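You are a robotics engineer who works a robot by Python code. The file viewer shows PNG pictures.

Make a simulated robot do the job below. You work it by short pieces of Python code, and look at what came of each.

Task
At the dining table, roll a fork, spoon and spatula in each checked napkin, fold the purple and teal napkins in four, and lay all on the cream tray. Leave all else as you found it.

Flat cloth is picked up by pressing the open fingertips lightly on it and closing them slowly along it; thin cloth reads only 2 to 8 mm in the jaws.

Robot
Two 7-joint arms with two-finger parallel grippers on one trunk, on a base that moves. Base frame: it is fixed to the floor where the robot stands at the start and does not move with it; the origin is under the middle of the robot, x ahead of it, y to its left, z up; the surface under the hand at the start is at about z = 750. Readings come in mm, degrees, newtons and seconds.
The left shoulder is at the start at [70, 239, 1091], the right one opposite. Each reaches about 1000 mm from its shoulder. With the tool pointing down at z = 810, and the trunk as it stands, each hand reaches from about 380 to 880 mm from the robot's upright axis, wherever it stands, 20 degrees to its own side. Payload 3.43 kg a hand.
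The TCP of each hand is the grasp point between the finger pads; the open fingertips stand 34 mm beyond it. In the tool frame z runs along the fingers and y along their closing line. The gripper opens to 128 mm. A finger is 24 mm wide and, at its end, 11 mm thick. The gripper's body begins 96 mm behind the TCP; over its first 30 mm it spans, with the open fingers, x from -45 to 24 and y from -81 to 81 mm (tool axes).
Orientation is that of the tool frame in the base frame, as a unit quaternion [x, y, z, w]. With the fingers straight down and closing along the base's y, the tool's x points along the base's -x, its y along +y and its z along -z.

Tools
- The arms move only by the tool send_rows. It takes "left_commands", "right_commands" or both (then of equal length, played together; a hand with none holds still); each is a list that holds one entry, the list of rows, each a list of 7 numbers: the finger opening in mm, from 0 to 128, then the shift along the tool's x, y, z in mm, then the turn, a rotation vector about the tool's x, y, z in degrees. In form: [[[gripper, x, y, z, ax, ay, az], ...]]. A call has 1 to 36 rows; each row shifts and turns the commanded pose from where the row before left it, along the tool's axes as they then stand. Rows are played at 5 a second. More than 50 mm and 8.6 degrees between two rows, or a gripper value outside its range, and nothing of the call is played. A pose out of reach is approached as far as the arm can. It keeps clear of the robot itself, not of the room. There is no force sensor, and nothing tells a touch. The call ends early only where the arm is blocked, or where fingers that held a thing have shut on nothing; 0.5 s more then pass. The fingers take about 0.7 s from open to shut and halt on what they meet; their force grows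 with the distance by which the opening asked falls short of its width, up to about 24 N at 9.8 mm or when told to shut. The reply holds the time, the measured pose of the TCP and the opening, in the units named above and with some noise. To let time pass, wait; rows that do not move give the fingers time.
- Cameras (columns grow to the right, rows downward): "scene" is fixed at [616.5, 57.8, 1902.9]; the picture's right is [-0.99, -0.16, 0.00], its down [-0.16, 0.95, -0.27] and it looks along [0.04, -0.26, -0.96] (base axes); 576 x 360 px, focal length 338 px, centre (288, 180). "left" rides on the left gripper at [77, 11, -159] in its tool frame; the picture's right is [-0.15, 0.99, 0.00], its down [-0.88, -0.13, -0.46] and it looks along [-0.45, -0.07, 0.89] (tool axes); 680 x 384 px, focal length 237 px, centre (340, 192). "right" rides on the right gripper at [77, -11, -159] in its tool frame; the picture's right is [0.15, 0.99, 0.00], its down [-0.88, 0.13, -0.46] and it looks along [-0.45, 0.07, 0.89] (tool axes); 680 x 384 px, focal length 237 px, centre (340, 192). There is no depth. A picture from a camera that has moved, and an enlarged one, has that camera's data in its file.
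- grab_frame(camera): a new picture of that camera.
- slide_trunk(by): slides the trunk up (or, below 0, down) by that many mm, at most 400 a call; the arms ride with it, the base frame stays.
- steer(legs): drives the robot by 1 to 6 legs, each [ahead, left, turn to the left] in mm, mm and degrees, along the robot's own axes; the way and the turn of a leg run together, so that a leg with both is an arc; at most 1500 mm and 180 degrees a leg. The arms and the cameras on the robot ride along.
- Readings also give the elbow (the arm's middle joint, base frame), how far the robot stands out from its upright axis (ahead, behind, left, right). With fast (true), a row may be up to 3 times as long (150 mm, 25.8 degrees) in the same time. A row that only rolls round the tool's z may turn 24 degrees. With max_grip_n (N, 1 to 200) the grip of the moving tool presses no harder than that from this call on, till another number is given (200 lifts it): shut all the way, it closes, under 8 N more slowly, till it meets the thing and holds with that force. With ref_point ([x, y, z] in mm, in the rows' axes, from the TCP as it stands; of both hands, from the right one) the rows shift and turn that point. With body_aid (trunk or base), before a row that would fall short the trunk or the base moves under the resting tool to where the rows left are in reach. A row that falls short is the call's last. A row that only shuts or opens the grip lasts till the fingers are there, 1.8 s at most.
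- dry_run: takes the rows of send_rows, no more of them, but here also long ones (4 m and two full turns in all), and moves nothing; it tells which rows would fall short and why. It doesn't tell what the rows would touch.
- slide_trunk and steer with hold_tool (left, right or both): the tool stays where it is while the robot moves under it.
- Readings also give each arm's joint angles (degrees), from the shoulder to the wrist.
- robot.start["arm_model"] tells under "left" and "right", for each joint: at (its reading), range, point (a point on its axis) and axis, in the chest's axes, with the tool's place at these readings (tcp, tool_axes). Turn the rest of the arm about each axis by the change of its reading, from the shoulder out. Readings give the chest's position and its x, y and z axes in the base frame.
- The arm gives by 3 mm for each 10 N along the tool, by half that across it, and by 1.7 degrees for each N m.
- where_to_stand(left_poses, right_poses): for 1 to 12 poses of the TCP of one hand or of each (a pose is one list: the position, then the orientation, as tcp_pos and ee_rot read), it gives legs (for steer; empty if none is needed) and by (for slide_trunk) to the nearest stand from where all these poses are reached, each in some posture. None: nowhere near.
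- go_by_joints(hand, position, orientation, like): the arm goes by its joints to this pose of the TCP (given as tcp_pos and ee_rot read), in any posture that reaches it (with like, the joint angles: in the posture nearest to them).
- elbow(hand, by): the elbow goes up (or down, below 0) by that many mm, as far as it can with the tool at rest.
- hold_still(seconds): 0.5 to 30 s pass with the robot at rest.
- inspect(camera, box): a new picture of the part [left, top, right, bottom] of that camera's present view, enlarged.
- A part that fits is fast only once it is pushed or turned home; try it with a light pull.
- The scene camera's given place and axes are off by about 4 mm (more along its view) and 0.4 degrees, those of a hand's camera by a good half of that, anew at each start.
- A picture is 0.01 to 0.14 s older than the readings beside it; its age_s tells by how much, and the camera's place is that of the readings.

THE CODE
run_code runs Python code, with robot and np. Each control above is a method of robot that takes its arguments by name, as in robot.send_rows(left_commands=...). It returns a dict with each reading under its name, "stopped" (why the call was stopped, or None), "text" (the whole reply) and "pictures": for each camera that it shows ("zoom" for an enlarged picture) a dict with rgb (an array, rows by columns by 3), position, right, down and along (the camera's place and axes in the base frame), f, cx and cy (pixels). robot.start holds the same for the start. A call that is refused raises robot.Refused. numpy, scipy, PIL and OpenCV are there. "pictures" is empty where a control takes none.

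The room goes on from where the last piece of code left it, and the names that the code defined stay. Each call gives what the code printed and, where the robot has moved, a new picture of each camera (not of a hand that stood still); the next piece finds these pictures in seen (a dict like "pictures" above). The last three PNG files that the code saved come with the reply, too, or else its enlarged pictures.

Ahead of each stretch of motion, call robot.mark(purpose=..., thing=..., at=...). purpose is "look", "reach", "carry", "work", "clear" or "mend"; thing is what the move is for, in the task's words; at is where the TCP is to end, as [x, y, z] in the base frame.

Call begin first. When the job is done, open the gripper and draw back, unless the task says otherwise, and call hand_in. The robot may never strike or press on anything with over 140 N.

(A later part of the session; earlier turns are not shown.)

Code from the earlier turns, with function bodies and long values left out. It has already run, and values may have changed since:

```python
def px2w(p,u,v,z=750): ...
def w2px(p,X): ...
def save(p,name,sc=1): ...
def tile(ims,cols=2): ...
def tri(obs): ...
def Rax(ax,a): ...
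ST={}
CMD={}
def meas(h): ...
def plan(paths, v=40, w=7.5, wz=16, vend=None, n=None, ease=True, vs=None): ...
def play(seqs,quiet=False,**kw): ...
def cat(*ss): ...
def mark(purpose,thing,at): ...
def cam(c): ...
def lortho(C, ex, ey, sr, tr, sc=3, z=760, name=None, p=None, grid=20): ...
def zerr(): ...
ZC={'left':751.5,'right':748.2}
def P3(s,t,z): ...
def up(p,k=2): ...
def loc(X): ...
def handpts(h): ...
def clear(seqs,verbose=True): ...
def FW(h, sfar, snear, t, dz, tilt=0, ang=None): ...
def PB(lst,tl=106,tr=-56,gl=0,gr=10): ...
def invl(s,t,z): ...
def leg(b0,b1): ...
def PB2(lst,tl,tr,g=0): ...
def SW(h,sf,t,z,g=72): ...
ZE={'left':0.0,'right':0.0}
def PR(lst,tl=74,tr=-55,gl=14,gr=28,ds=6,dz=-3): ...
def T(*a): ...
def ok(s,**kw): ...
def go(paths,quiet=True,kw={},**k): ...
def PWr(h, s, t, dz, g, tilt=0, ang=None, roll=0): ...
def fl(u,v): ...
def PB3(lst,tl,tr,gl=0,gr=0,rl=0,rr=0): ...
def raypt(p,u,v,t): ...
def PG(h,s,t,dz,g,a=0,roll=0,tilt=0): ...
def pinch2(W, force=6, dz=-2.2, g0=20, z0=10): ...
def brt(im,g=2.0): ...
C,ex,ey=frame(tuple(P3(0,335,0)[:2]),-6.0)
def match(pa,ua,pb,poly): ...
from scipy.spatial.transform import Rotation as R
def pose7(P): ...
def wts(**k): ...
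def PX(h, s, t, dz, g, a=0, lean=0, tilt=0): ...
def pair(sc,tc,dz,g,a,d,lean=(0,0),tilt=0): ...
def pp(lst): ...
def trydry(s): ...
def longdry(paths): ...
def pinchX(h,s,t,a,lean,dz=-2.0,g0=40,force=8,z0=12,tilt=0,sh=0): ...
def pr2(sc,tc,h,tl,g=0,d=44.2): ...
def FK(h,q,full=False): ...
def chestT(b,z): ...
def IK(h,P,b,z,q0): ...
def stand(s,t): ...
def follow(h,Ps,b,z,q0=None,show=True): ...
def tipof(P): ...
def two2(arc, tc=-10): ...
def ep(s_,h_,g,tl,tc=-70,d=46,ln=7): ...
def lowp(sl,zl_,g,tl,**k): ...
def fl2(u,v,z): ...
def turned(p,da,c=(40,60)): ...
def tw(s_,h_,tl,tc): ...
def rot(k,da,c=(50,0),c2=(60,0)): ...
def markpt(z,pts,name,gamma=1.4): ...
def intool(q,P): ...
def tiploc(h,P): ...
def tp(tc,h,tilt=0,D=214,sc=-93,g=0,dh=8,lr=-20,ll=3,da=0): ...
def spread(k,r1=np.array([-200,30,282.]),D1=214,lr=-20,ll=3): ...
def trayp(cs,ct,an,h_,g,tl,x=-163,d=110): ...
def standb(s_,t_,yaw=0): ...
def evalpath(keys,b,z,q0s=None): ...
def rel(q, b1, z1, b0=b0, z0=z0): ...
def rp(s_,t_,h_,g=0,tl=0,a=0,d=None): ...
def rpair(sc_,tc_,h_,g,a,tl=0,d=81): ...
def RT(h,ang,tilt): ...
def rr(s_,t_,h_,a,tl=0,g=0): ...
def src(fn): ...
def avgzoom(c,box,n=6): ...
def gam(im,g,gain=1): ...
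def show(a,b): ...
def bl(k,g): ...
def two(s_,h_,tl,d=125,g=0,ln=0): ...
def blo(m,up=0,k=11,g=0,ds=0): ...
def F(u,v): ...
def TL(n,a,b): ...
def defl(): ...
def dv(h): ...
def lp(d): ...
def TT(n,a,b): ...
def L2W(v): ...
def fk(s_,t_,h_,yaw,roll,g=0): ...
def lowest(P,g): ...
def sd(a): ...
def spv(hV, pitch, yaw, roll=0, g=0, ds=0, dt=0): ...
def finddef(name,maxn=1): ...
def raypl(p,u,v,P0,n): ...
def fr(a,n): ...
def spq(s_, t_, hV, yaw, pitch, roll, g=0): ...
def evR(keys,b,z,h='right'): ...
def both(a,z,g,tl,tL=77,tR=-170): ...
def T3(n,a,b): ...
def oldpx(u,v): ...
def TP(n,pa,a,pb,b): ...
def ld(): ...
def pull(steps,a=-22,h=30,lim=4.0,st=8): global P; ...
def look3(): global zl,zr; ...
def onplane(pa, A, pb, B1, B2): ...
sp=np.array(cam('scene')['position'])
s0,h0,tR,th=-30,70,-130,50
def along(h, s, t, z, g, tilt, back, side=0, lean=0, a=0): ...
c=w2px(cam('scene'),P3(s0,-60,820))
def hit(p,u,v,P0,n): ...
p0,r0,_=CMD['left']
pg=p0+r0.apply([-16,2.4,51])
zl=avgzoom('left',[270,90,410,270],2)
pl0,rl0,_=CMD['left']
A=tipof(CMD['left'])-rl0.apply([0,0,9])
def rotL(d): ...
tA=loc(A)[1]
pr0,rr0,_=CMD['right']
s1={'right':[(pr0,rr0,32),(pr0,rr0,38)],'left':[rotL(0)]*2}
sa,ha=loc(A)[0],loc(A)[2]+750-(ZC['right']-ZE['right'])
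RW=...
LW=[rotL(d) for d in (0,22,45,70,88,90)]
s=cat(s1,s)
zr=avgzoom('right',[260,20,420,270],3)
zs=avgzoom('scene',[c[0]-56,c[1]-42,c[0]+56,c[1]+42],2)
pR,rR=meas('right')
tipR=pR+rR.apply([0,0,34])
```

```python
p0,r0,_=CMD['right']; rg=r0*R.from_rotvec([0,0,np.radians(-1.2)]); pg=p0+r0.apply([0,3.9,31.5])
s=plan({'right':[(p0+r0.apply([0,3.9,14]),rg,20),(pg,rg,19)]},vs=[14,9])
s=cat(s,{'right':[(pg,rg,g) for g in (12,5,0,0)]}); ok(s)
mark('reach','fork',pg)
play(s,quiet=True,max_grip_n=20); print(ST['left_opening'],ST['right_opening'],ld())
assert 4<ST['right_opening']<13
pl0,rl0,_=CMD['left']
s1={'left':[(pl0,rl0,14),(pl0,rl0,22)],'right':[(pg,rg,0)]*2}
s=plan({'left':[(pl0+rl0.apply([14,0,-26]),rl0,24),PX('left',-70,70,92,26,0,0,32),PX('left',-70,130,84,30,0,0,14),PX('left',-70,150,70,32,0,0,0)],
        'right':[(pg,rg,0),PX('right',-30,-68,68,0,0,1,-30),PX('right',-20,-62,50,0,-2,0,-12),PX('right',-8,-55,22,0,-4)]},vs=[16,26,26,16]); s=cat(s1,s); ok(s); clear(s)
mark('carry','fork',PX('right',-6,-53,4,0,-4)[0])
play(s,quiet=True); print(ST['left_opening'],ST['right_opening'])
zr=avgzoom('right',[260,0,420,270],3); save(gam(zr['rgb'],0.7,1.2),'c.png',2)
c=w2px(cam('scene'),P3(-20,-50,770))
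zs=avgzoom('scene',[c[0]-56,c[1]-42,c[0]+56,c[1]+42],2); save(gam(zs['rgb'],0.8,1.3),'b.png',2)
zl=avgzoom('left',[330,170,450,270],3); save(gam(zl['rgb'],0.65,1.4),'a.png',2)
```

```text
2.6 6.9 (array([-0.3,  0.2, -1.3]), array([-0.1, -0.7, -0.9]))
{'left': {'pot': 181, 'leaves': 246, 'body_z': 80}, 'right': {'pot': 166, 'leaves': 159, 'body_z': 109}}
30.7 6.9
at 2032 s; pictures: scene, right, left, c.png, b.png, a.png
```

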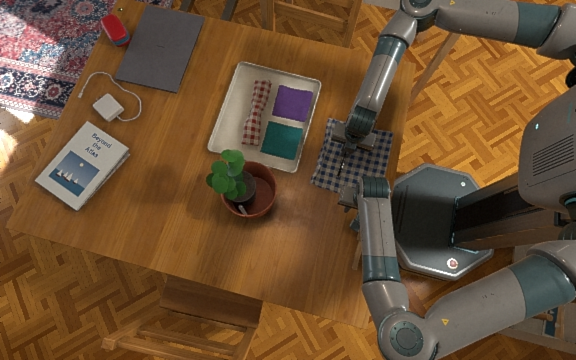

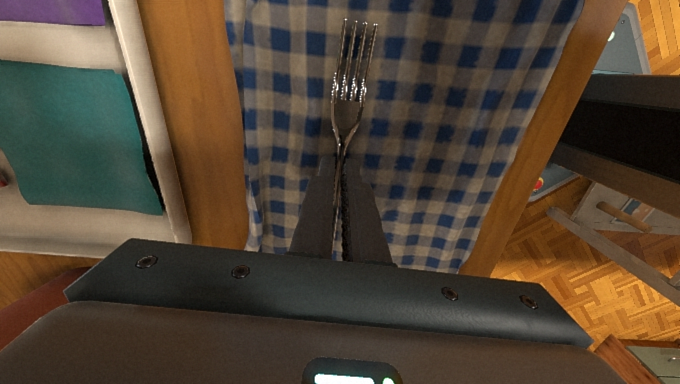

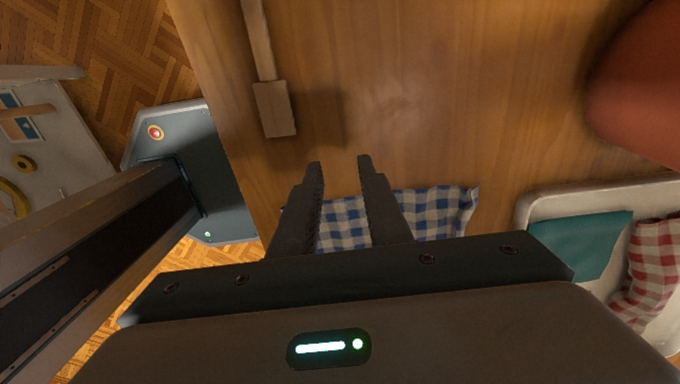

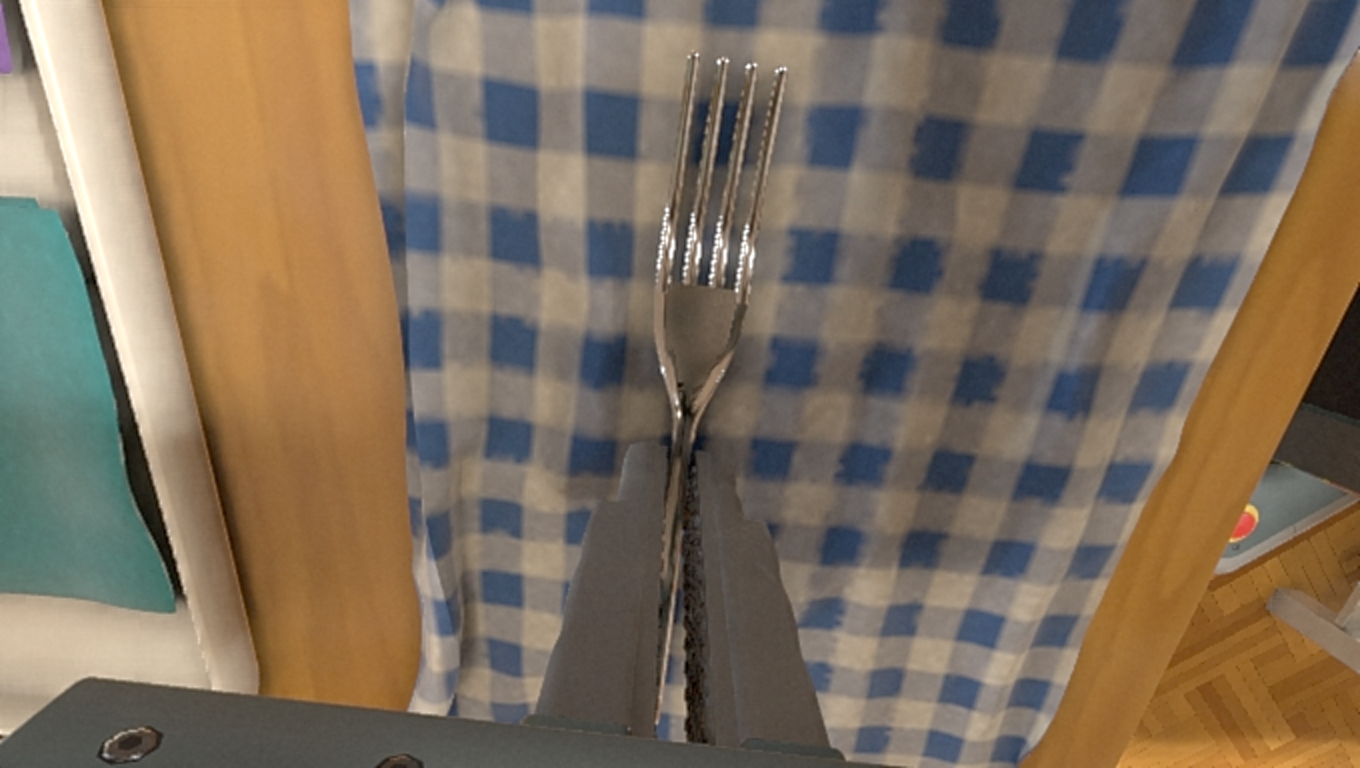

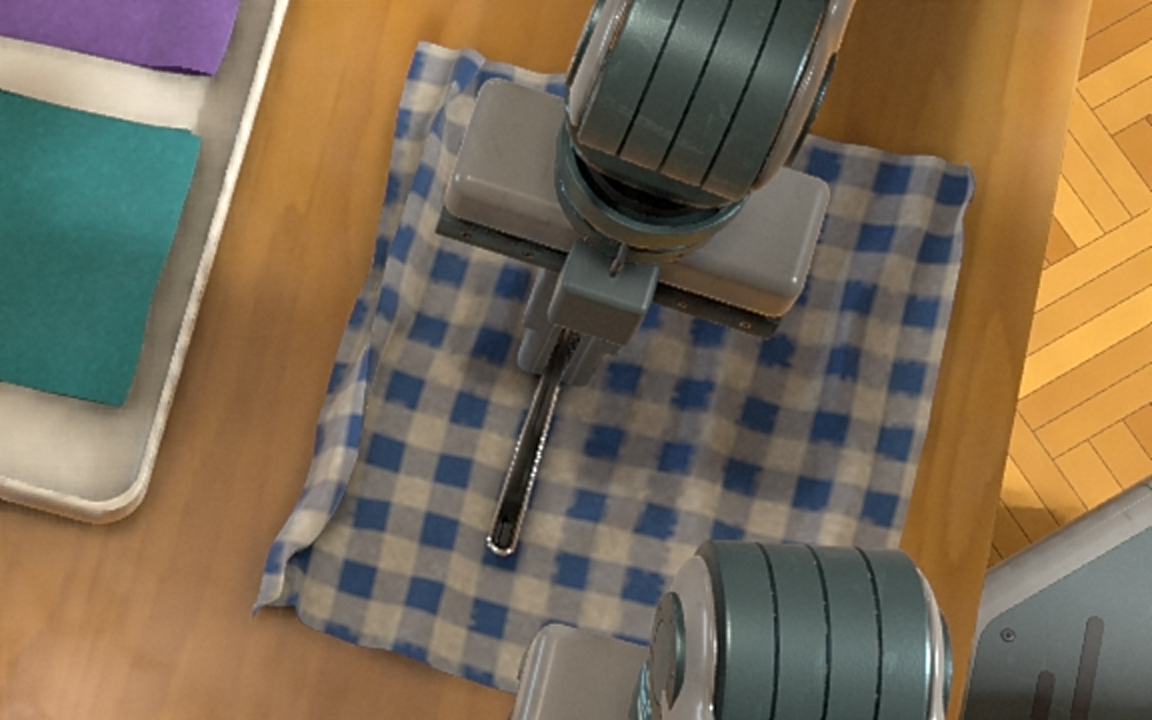

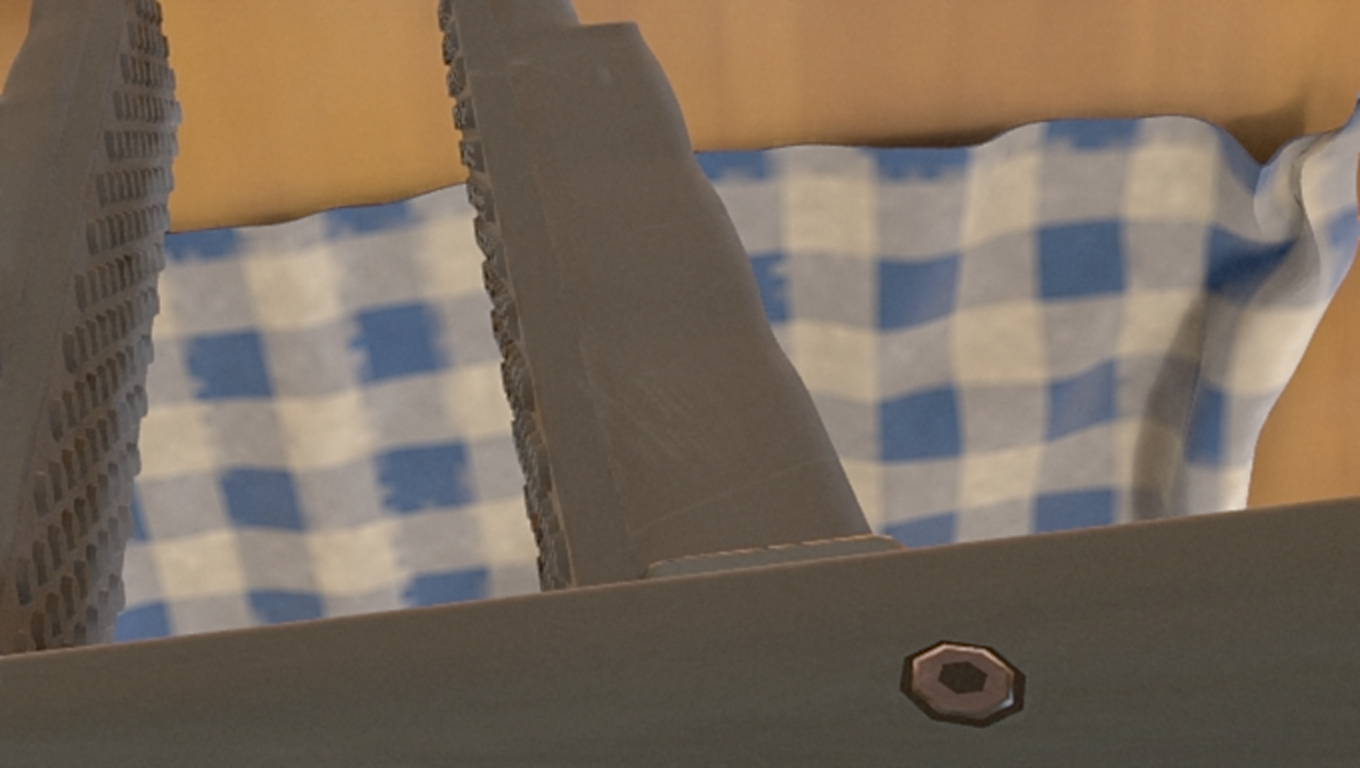

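```python
s=plan({'right':[PX('right',-6.2,-55,10,0,-4,-1.5),PX('right',-6.2,-55,4.5,0,-4,-1.5)]},vs=[9,4])
s=cat(s,{'right':[(s['right'][-1][0],s['right'][-1][1],g) for g in (14,20)]})
mark('carry','fork',s['right'][-1][0])
play(ok(s),quiet=True); print(zerr())
s=plan({'right':[PX('right',-7,-58,36,22,-4),PX('right',-16,-200,54,24,-2),PX('right',-20,-314,36,24,0)],
        'left':[PX('left',-78,165,66,33,0),PX('left',-115,235,52,36,0),PX('left',-130,254,38,36,0)]},vs=[14,32,24]); ok(s); clear(s)
mark('reach','spoon and spatula',PX('right',-20,-314,2,24,0)[0])
play(s,quiet=True)
im=lortho(C,ex,ey,(-200,130),(-300,140),3,756,'o1.png')
a=lortho(C,ex,ey,(-180,-80),(160,340),4,757,p=cam('left'),grid=10); b=lortho(C,ex,ey,(-70,30),(-420,-240),4,757,p=cam('right'),grid=10); save(tile([a,b]),'o2.png')
```

```text
{'left': (np.float64(822.0), np.float64(0.5)), 'right': (np.float64(751.4), np.float64(-1.3))}
{'right': {'pot': 190, 'leaves': 230, 'body_z': 140}, 'left': {'pot': 182, 'leaves': 248, 'body_z': 170}}
at 2037 s; pictures: scene, right, left, o1.png, o2.png
```

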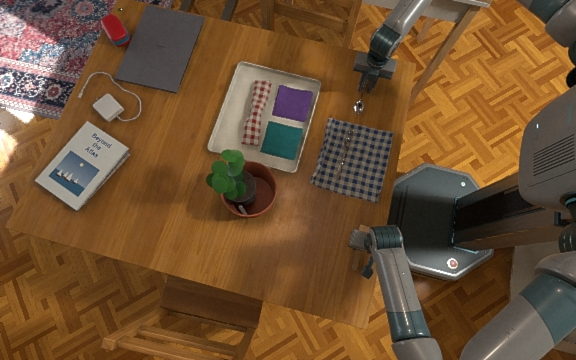

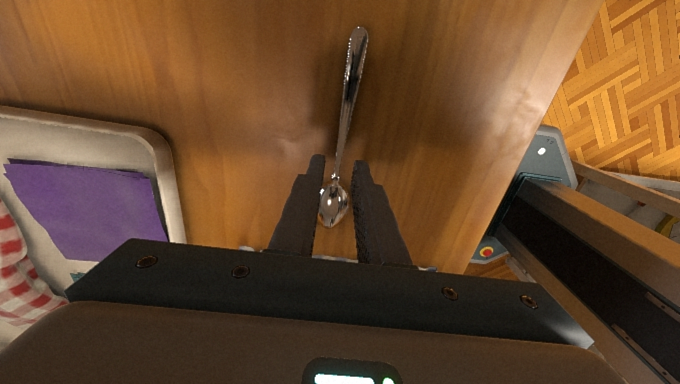

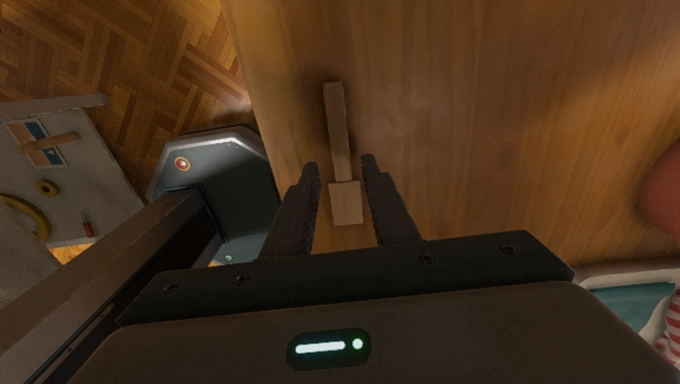

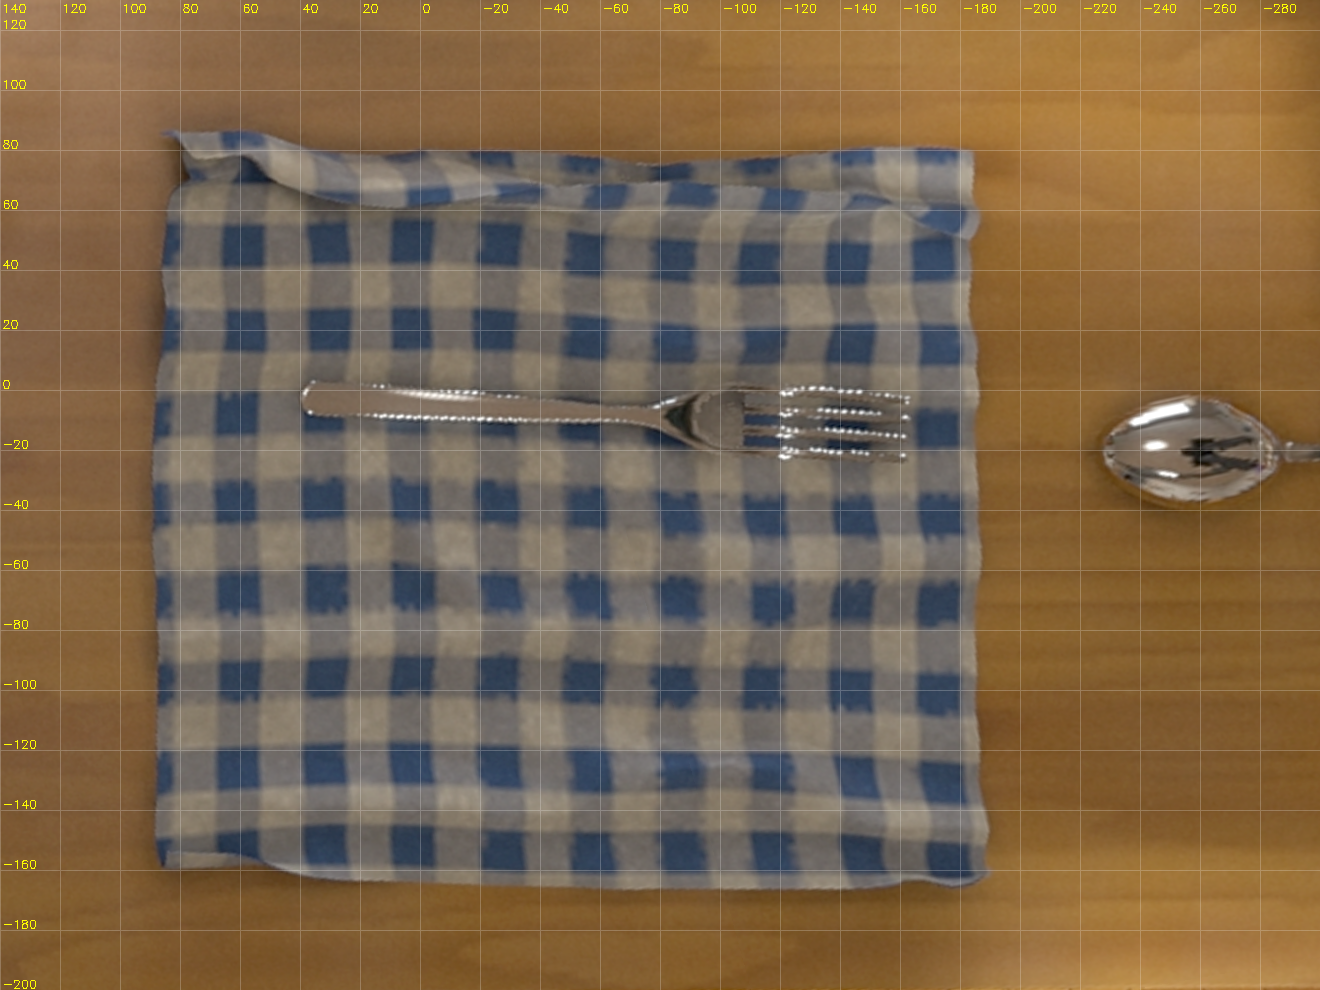

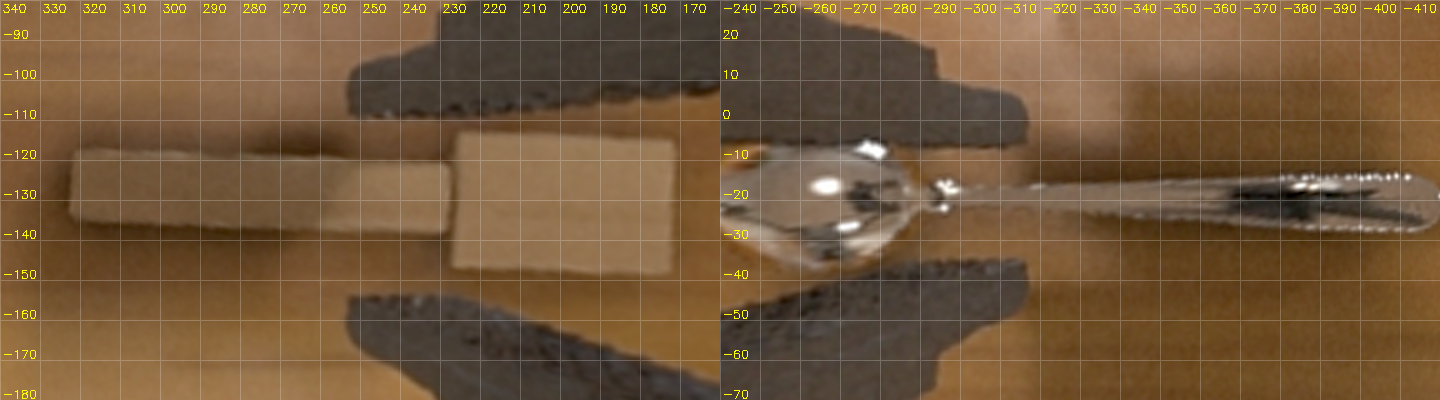

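```python
s=plan({'left':[PX('left',-128.9,252,14,34,-2),PX('left',-128.9,252,1.8,34,-2)],'right':[PX('right',-19.8,-314,14,22,-0.5),PX('right',-19.8,-314,2,22,-0.5)]},vs=[22,8])
s2={'left':[(s['left'][-1][0],s['left'][-1][1],g) for g in (25,14,0,0)],'right':[(s['right'][-1][0],s['right'][-1][1],g) for g in (13,5,0,0)]}
mark('reach','spoon and spatula',s['right'][-1][0])
play(ok(cat(s,s2)),quiet=True,max_grip_n=18); print(ST['left_opening'],ST['right_opening'],zerr())
assert ST['right_opening']>3 and 10<ST['left_opening']<22
s=plan({'right':[PX('right',-20,-310,26,0,-0.5),PX('right',-26,-190,48,0,-2),PX('right',-28,-55,34,0,-4),PX('right',-28,-30.5,17,0,-4)],
        'left':[PX('left',-127,250,24,0,-2),PX('left',-100,225,44,0,-2),PX('left',-60,200,52,0,-3),PX('left',-45,190,54,0,-3)]},vs=[16,32,28,12],w=8); ok(s); clear(s)
mark('carry','spoon',PX('right',-27,-30.5,4,0,-4)[0])
play(s,quiet=True); print(ST['left_opening'],ST['right_opening'])
a=lortho(C,ex,ey,(-70,30),(-170,10),6,762,p=cam('right'),grid=10); save(a,'o2.png')
im=lortho(C,ex,ey,(-100,60),(-200,140),4,762,'o1.png')
```

```text
17.2 5.9 {'left': (np.float64(753.9), np.float64(0.6)), 'right': (np.float64(749.7), np.float64(-0.5))}
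{'right': {'pot': 191, 'leaves': 238, 'body_z': 140}, 'left': {'pot': 151, 'leaves': 217, 'body_z': 142}}
17.2 5.9
at 2044 s; pictures: scene, right, left, o2.png, o1.png
```

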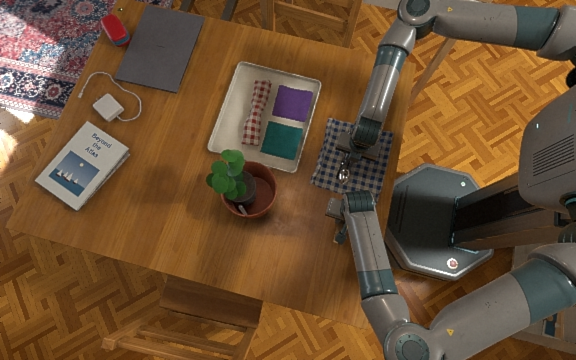

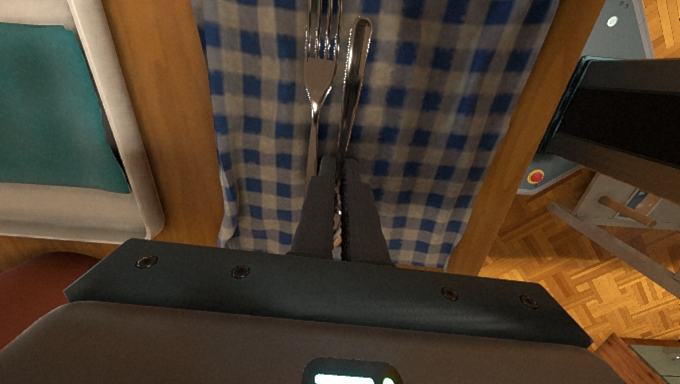

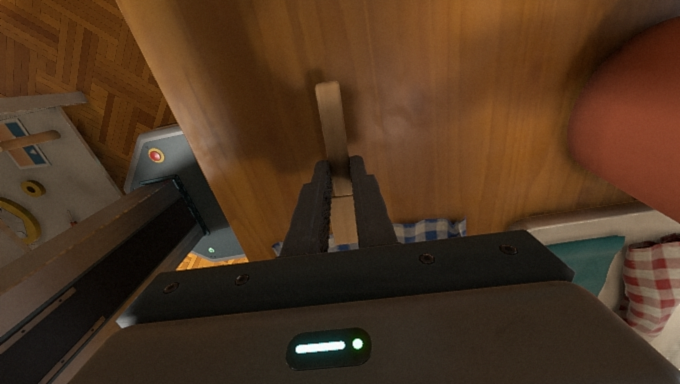

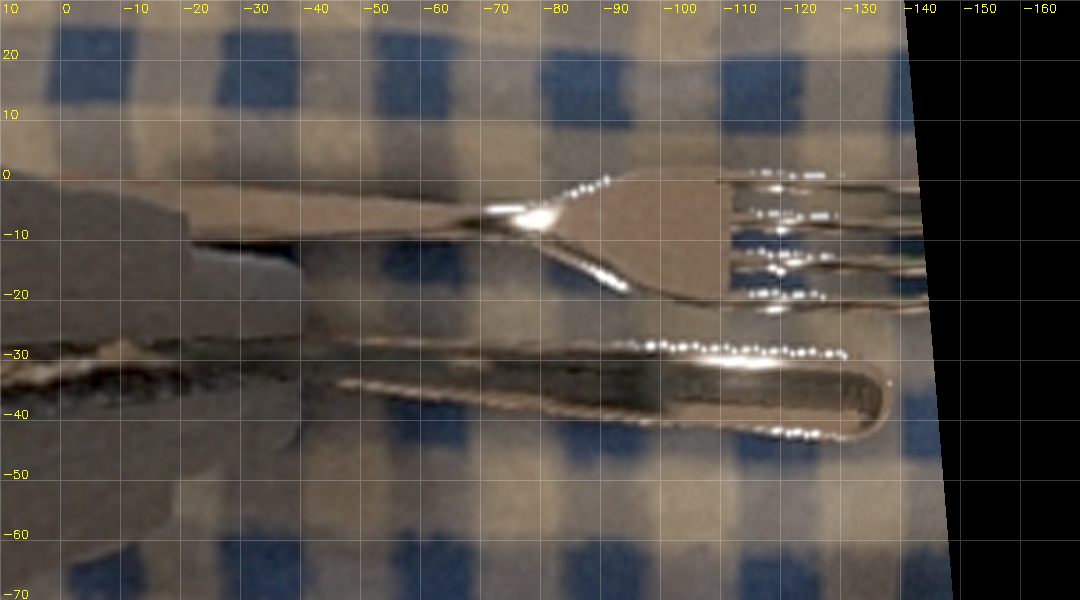

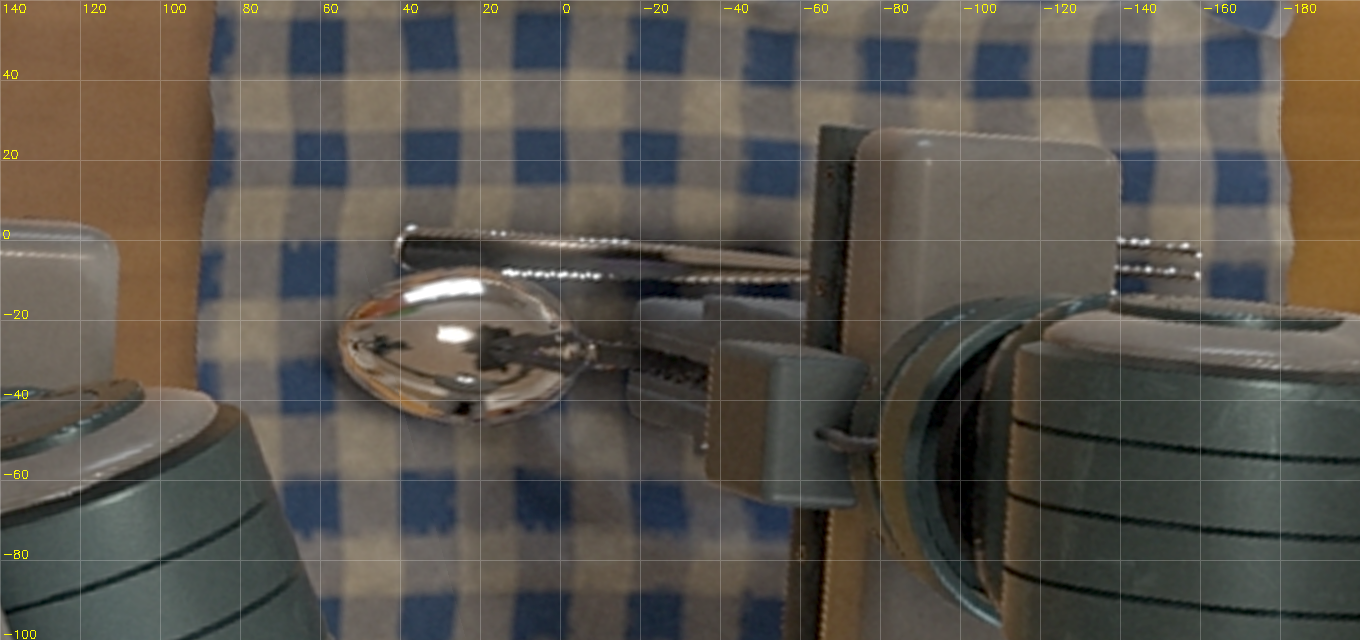

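```python
s=plan({'right':[PX('right',-27.3,-30.5,10,0,-4),PX('right',-27,-30.5,3.8,0,-4)]},vs=[12,5])
s2={'right':[PX('right',-27,-30.5,3.8,12,-4),PX('right',-28.4,-30.5,3.8,15,-4),PX('right',-28.4,-30.5,4.5,15,-4),PX('right',-28.4,-30.5,9,15,-4)]}
mark('carry','spoon',s['right'][-1][0])
play(ok(cat(s,s2)),quiet=True); print(ST['right_opening'],zerr())
s=plan({'right':[PX('right',-28,-34,38,16,-4),PX('right',10,-150,62,24,-2),PX('right',40,-215,62,28,0),PX('right',50,-228,58,28,0)],
        'left':[PX('left',-43,185,54,0,-3),PX('left',-26,60,54,0,-3),PX('left',-18,-40,46,0,-3),PX('left',-17.5,-64,36,0,-3)]},vs=[16,32,26,14],w=8); ok(s); clear(s)
mark('carry','spatula',PX('left',-17.5,-72,17,0,-3)[0])
play(s,quiet=True); print(ST['left_opening'],ST['right_opening'])
im=lortho(C,ex,ey,(-100,110),(-220,140),3.6,760,'o1.png')
zl=avgzoom('left',[250,20,430,260],2); save(gam(zl['rgb'],0.7,1.4),'a.png',2)
zr=avgzoom('right',[260,150,460,275],2); save(gam(zr['rgb'],0.7,1.4),'c.png',2)
```

```text
14.9 {'left': (np.float64(805.6), np.float64(0.1)), 'right': (np.float64(755.9), np.float64(-1.3))}
{'right': {'pot': 192, 'leaves': 239, 'body_z': 147}, 'left': {'pot': 142, 'leaves': 211, 'body_z': 168}}
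17.2 27.7
at 2050 s; pictures: scene, right, left, o1.png, a.png, c.png
```

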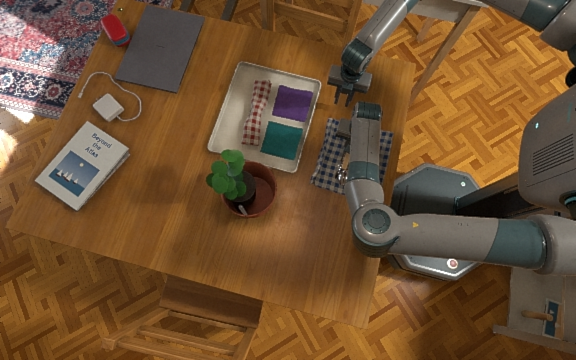

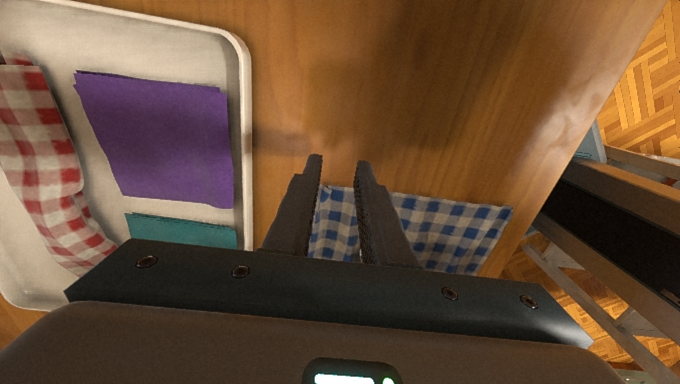

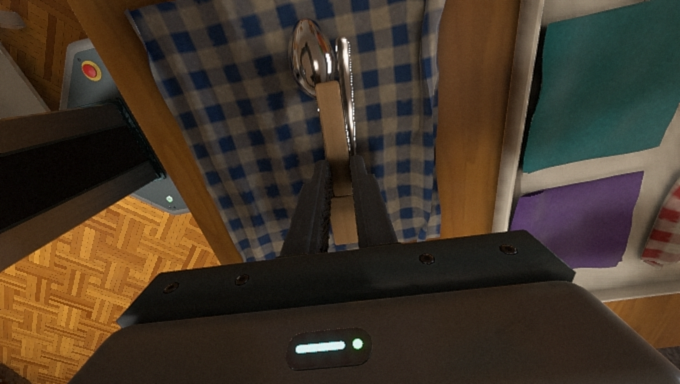

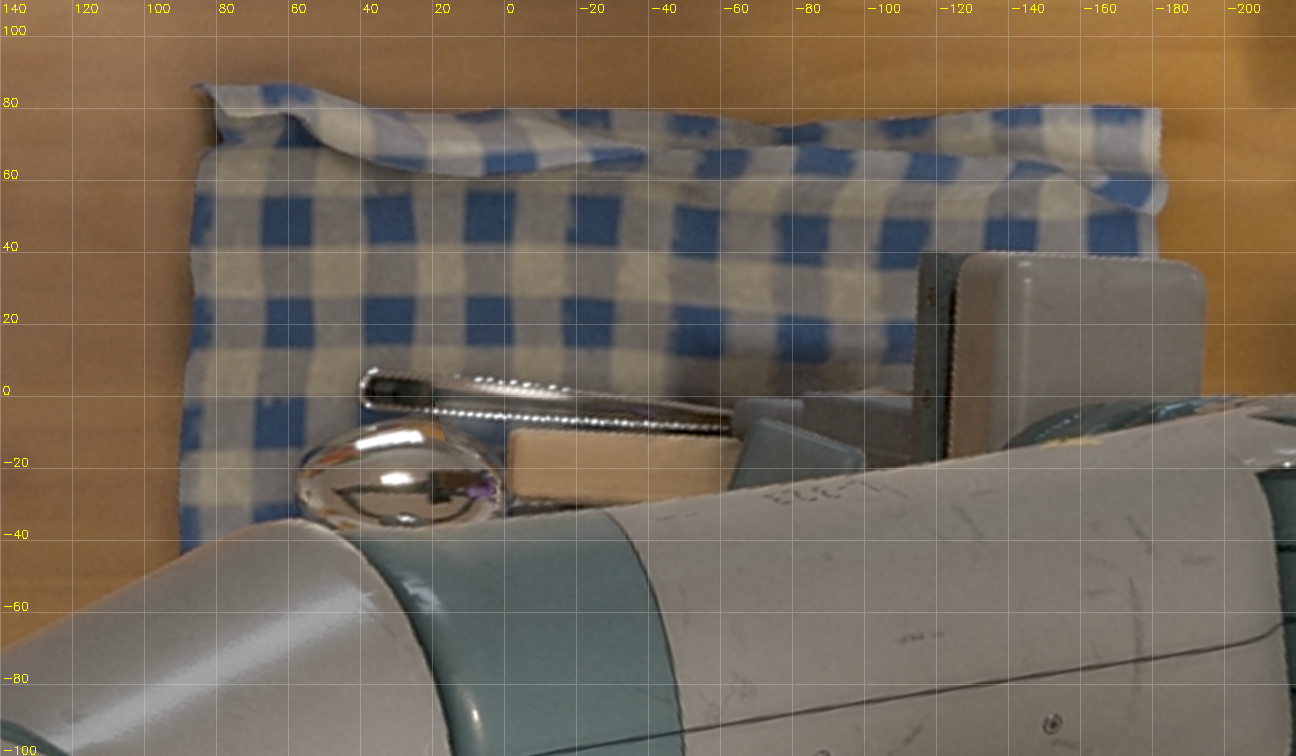

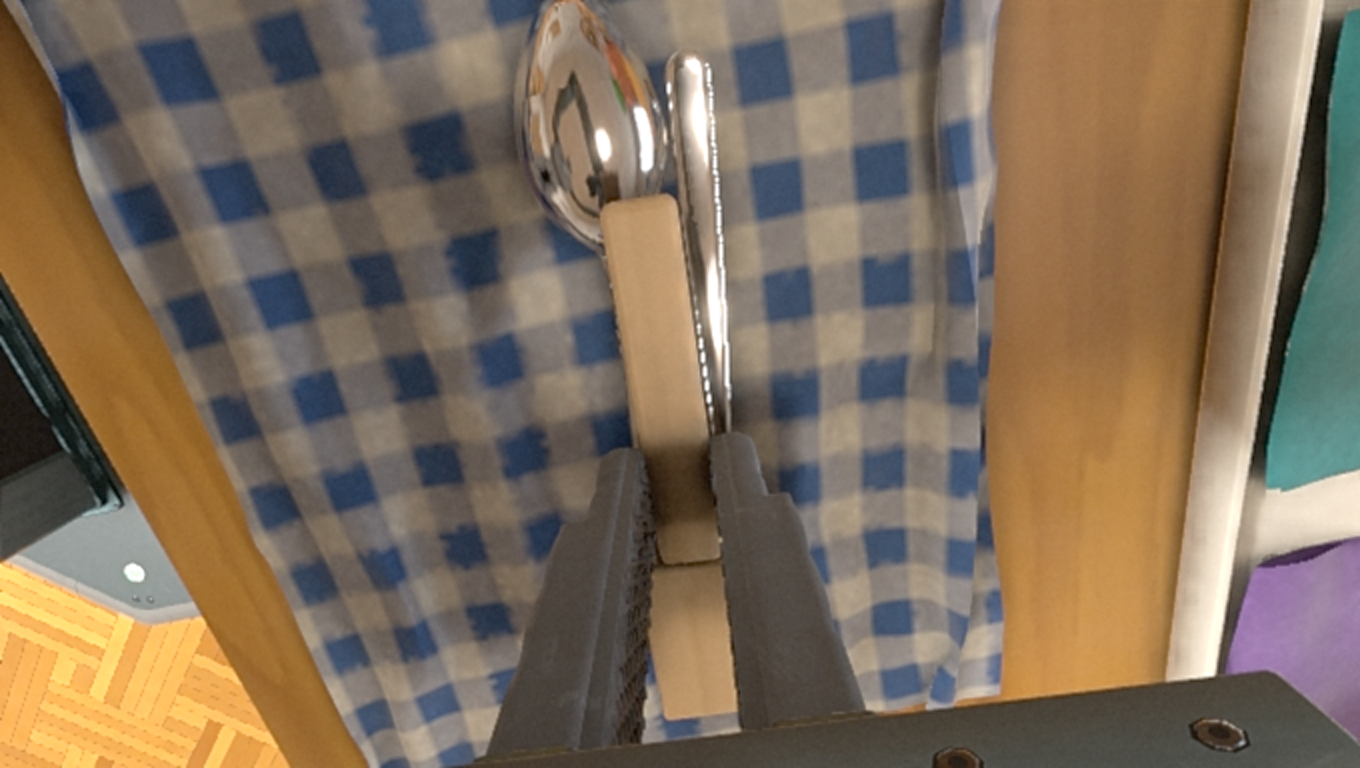

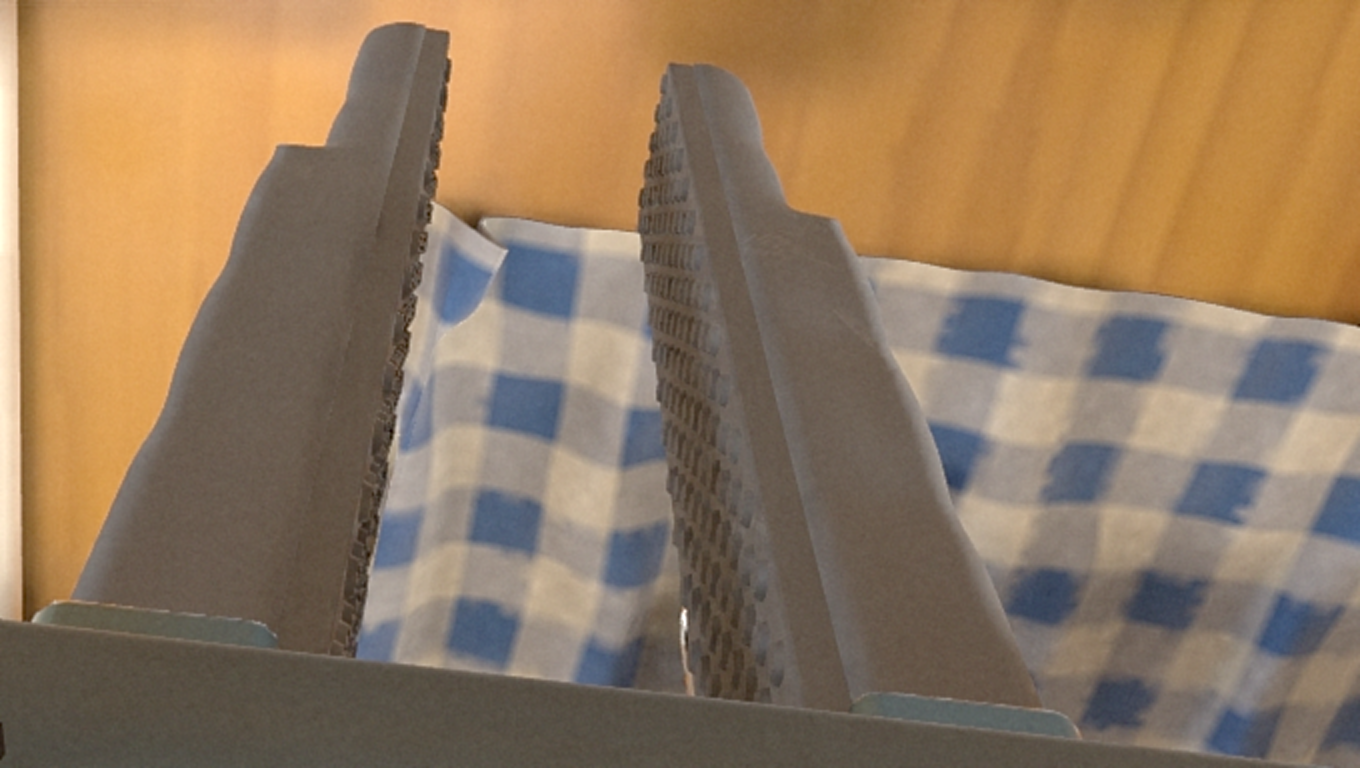

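```python
s=plan({'left':[PX('left',-17.2,-69,25,0,-0.5),PX('left',-17.2,-70,16.5,0,0)]},vs=[10,5])
mark('carry','spatula',s['left'][-1][0])
play(ok(s),quiet=True); print(zerr())
s={'left':[(s['left'][-1][0],s['left'][-1][1],g) for g in (23,28)]}
play(s,quiet=True)
zl=avgzoom('left',[250,20,430,260],2); save(gam(zl['rgb'],0.7,1.4),'a.png',2)
s=plan({'left':[PX('left',-16,-67,44,29,0),PX('left',40,40,60,26,0),PX('left',76,80,46,24,0)],'right':[PX('right',52,-226,58,28,0),PX('right',64,-196,50,26,0),PX('right',70,-174,40,26,0)]},vs=[16,30,22]); ok(s); clear(s)
mark('reach','blue checked napkin',PX('left',80,76,4,24,0)[0])
play(s,quiet=True)
im=lortho(C,ex,ey,(-100,110),(-220,140),3.6,762,'o1.png')
zl=avgzoom('left',[280,130,400,230],3); zr=avgzoom('right',[280,110,400,210],3); save(gam(zl['rgb'],0.65,1.4),'b.png',2); save(gam(zr['rgb'],0.7,1.3),'c.png',2)
```

```text
{'left': (np.float64(768.5), np.float64(0.5)), 'right': (np.float64(805.4), np.float64(-0.8))}
{'left': {'pot': 68, 'leaves': 109, 'body_z': 157}, 'right': {'pot': 257, 'leaves': 271, 'body_z': 168}}
at 2055 s; pictures: scene, right, left, o1.png, b.png, c.png
```

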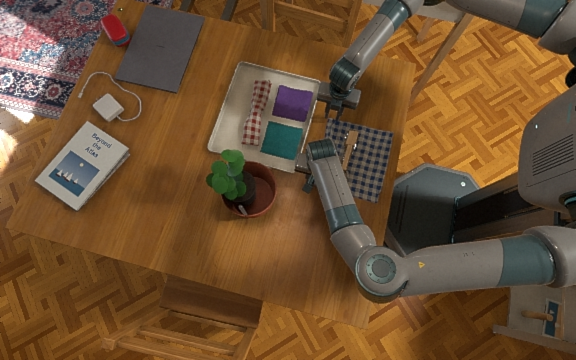

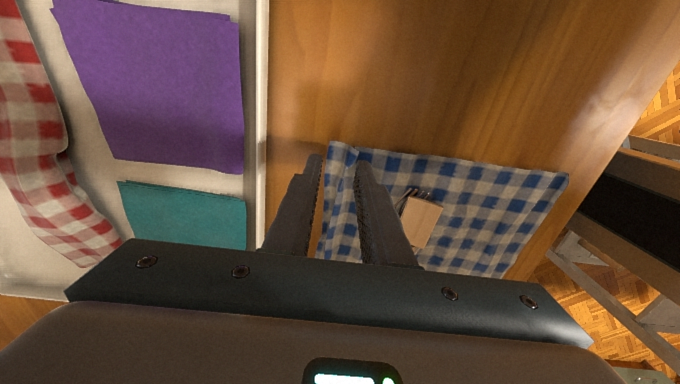

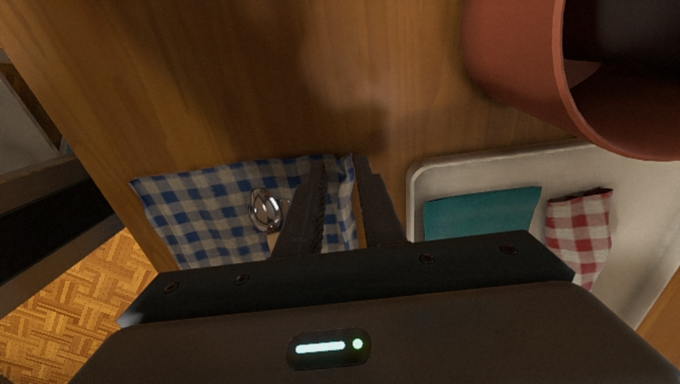

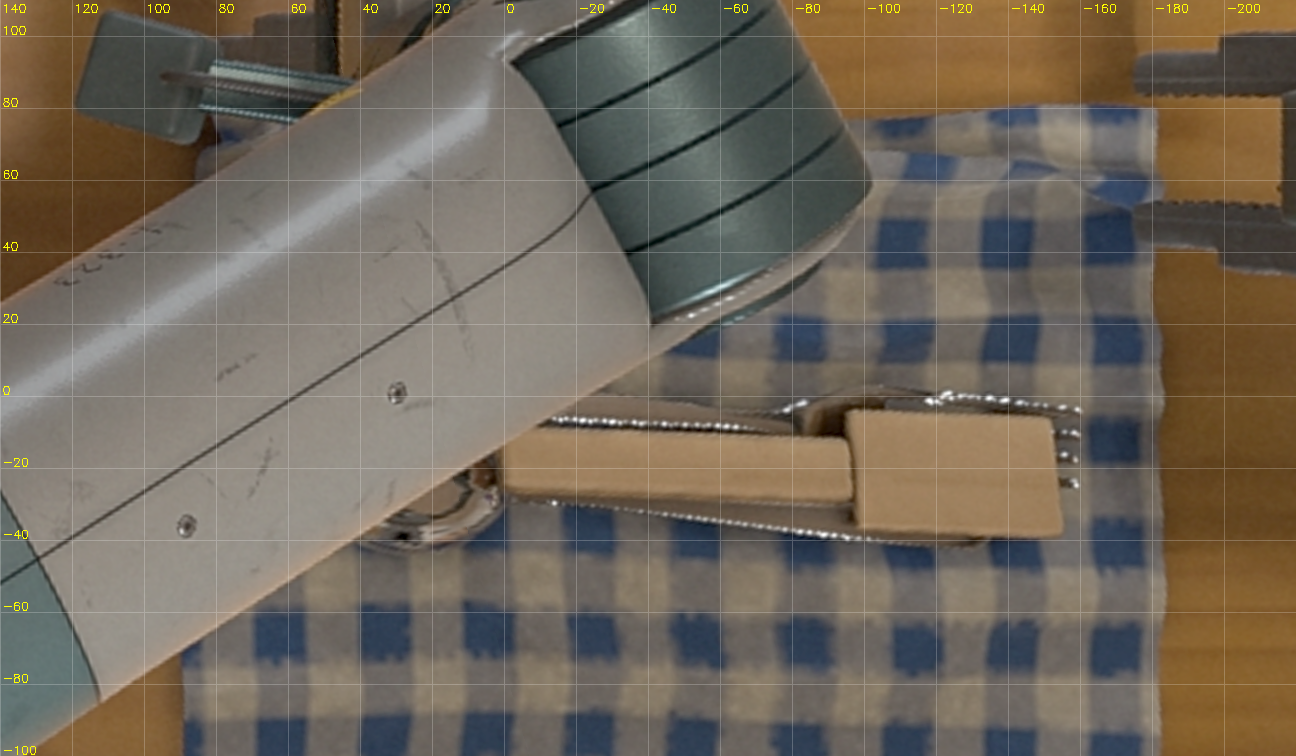

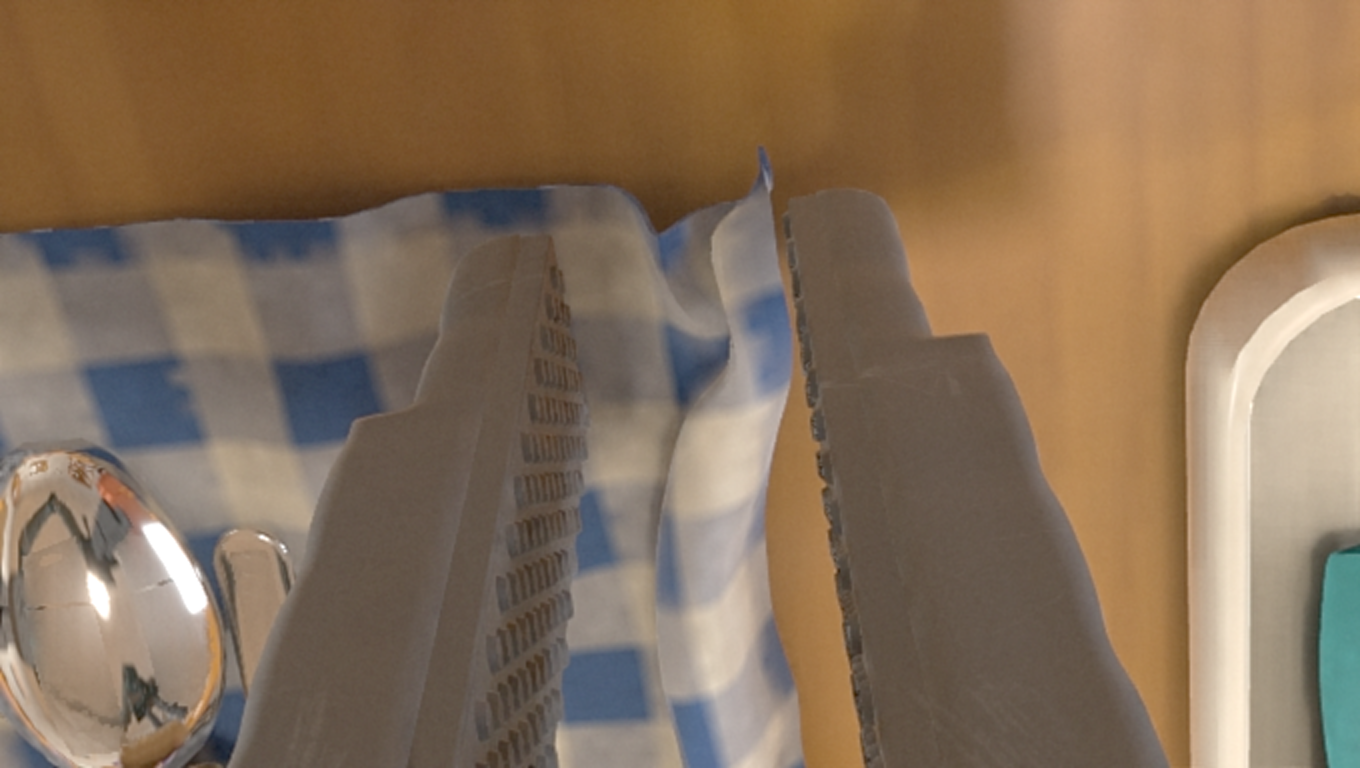

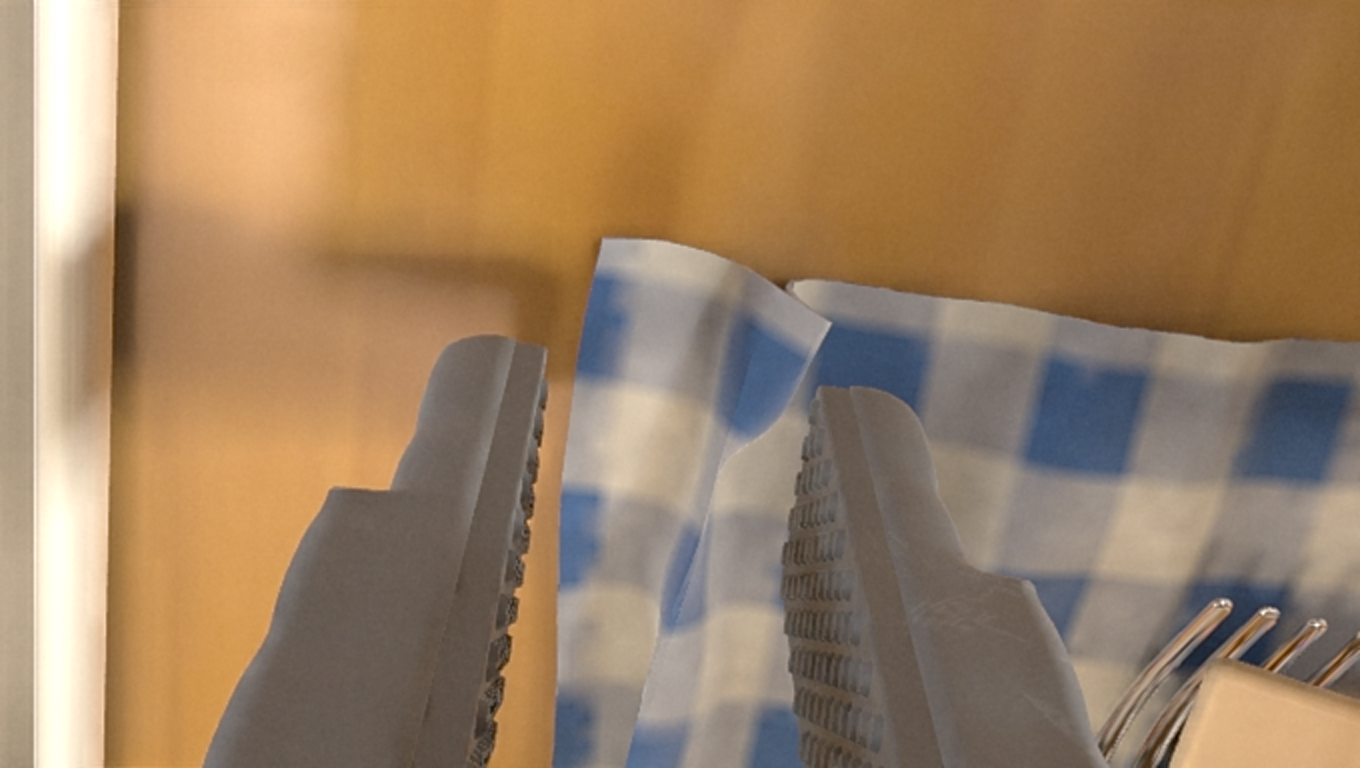

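```python
def rayfit(p,u,v,s_,t_,z_):
    A_=P3(s_,t_,z_); d=A_-sp; best=None
    for h in np.arange(0,30,0.5):
        X=sp+d*((750+h-sp[2])/d[2]); Y=px2w(p,u/2,v/2,750+h); e=np.linalg.norm(X-Y)
        if best is None or e<best[0]: best=(round(e,1),loc(Y).round(1))
    return best
print('L tip',rayfit(zl,762,148,86.5,86.5,760))
print('L valley',rayfit(zl,660,233,70,80,760))
print('L crest',rayfit(zl,728,360,79,57,760))
print('L crest2',rayfit(zl,657,560,62,24,760))
print('R crest end',rayfit(zr,830,322,51,-180,760),' R corner',rayfit(zr,602,238,80,-182,760))
for h in (2,6,10,14): print(h,[loc(px2w(zr,u/2,v/2,750+h))[:2].round(0) for u,v in [(830,322),(790,283),(745,440),(722,460),(602,238)]],[loc(px2w(zl,u/2,v/2,750+h))[:2].round(0) for u,v in [(762,148),(715,232),(660,233),(728,360),(790,340),(615,187)]])
```

```text
L tip (np.float64(1.9), array([88.3, 85.7, 10. ]))
L valley (np.float64(5.0), array([73.7, 78.5, 17. ]))
L crest (np.float64(0.9), array([79.9, 57.5, 12.5]))
L crest2 (np.float64(2.3), array([64.2, 20.9,  0. ]))
R crest end (np.float64(0.5), array([  51.3, -182.6,    4.5]))  R corner (np.float64(1.3), array([  81.2, -187.7,    0. ]))
2 [array([  51., -182.]), array([  57., -186.]), array([  59., -164.]), array([  62., -161.]), array([  81., -188.])] [array([88., 83.]), array([80., 72.]), array([73., 73.]), array([80., 53.]), array([89., 55.]), array([68., 81.])]
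6 [array([  52., -183.]), array([  57., -187.]), array([  60., -166.]), array([  62., -163.]), array([  81., -189.])] [array([88., 84.]), array([80., 74.]), array([73., 75.]), array([80., 55.]), array([89., 56.]), array([68., 82.])]
10 [array([  52., -184.]), array([  58., -188.]), array([  60., -168.]), array([  62., -164.]), array([  81., -190.])] [array([88., 86.]), array([81., 75.]), array([73., 76.]), array([80., 56.]), array([89., 58.]), array([68., 83.])]
14 [array([  53., -186.]), array([  58., -190.]), array([  60., -169.]), array([  63., -166.]), array([  81., -192.])] [array([88., 87.]), array([81., 76.]), array([74., 78.]), array([80., 58.]), array([89., 60.]), array([69., 84.])]
at 2055 s; pictures: none, as the robot has not moved
```

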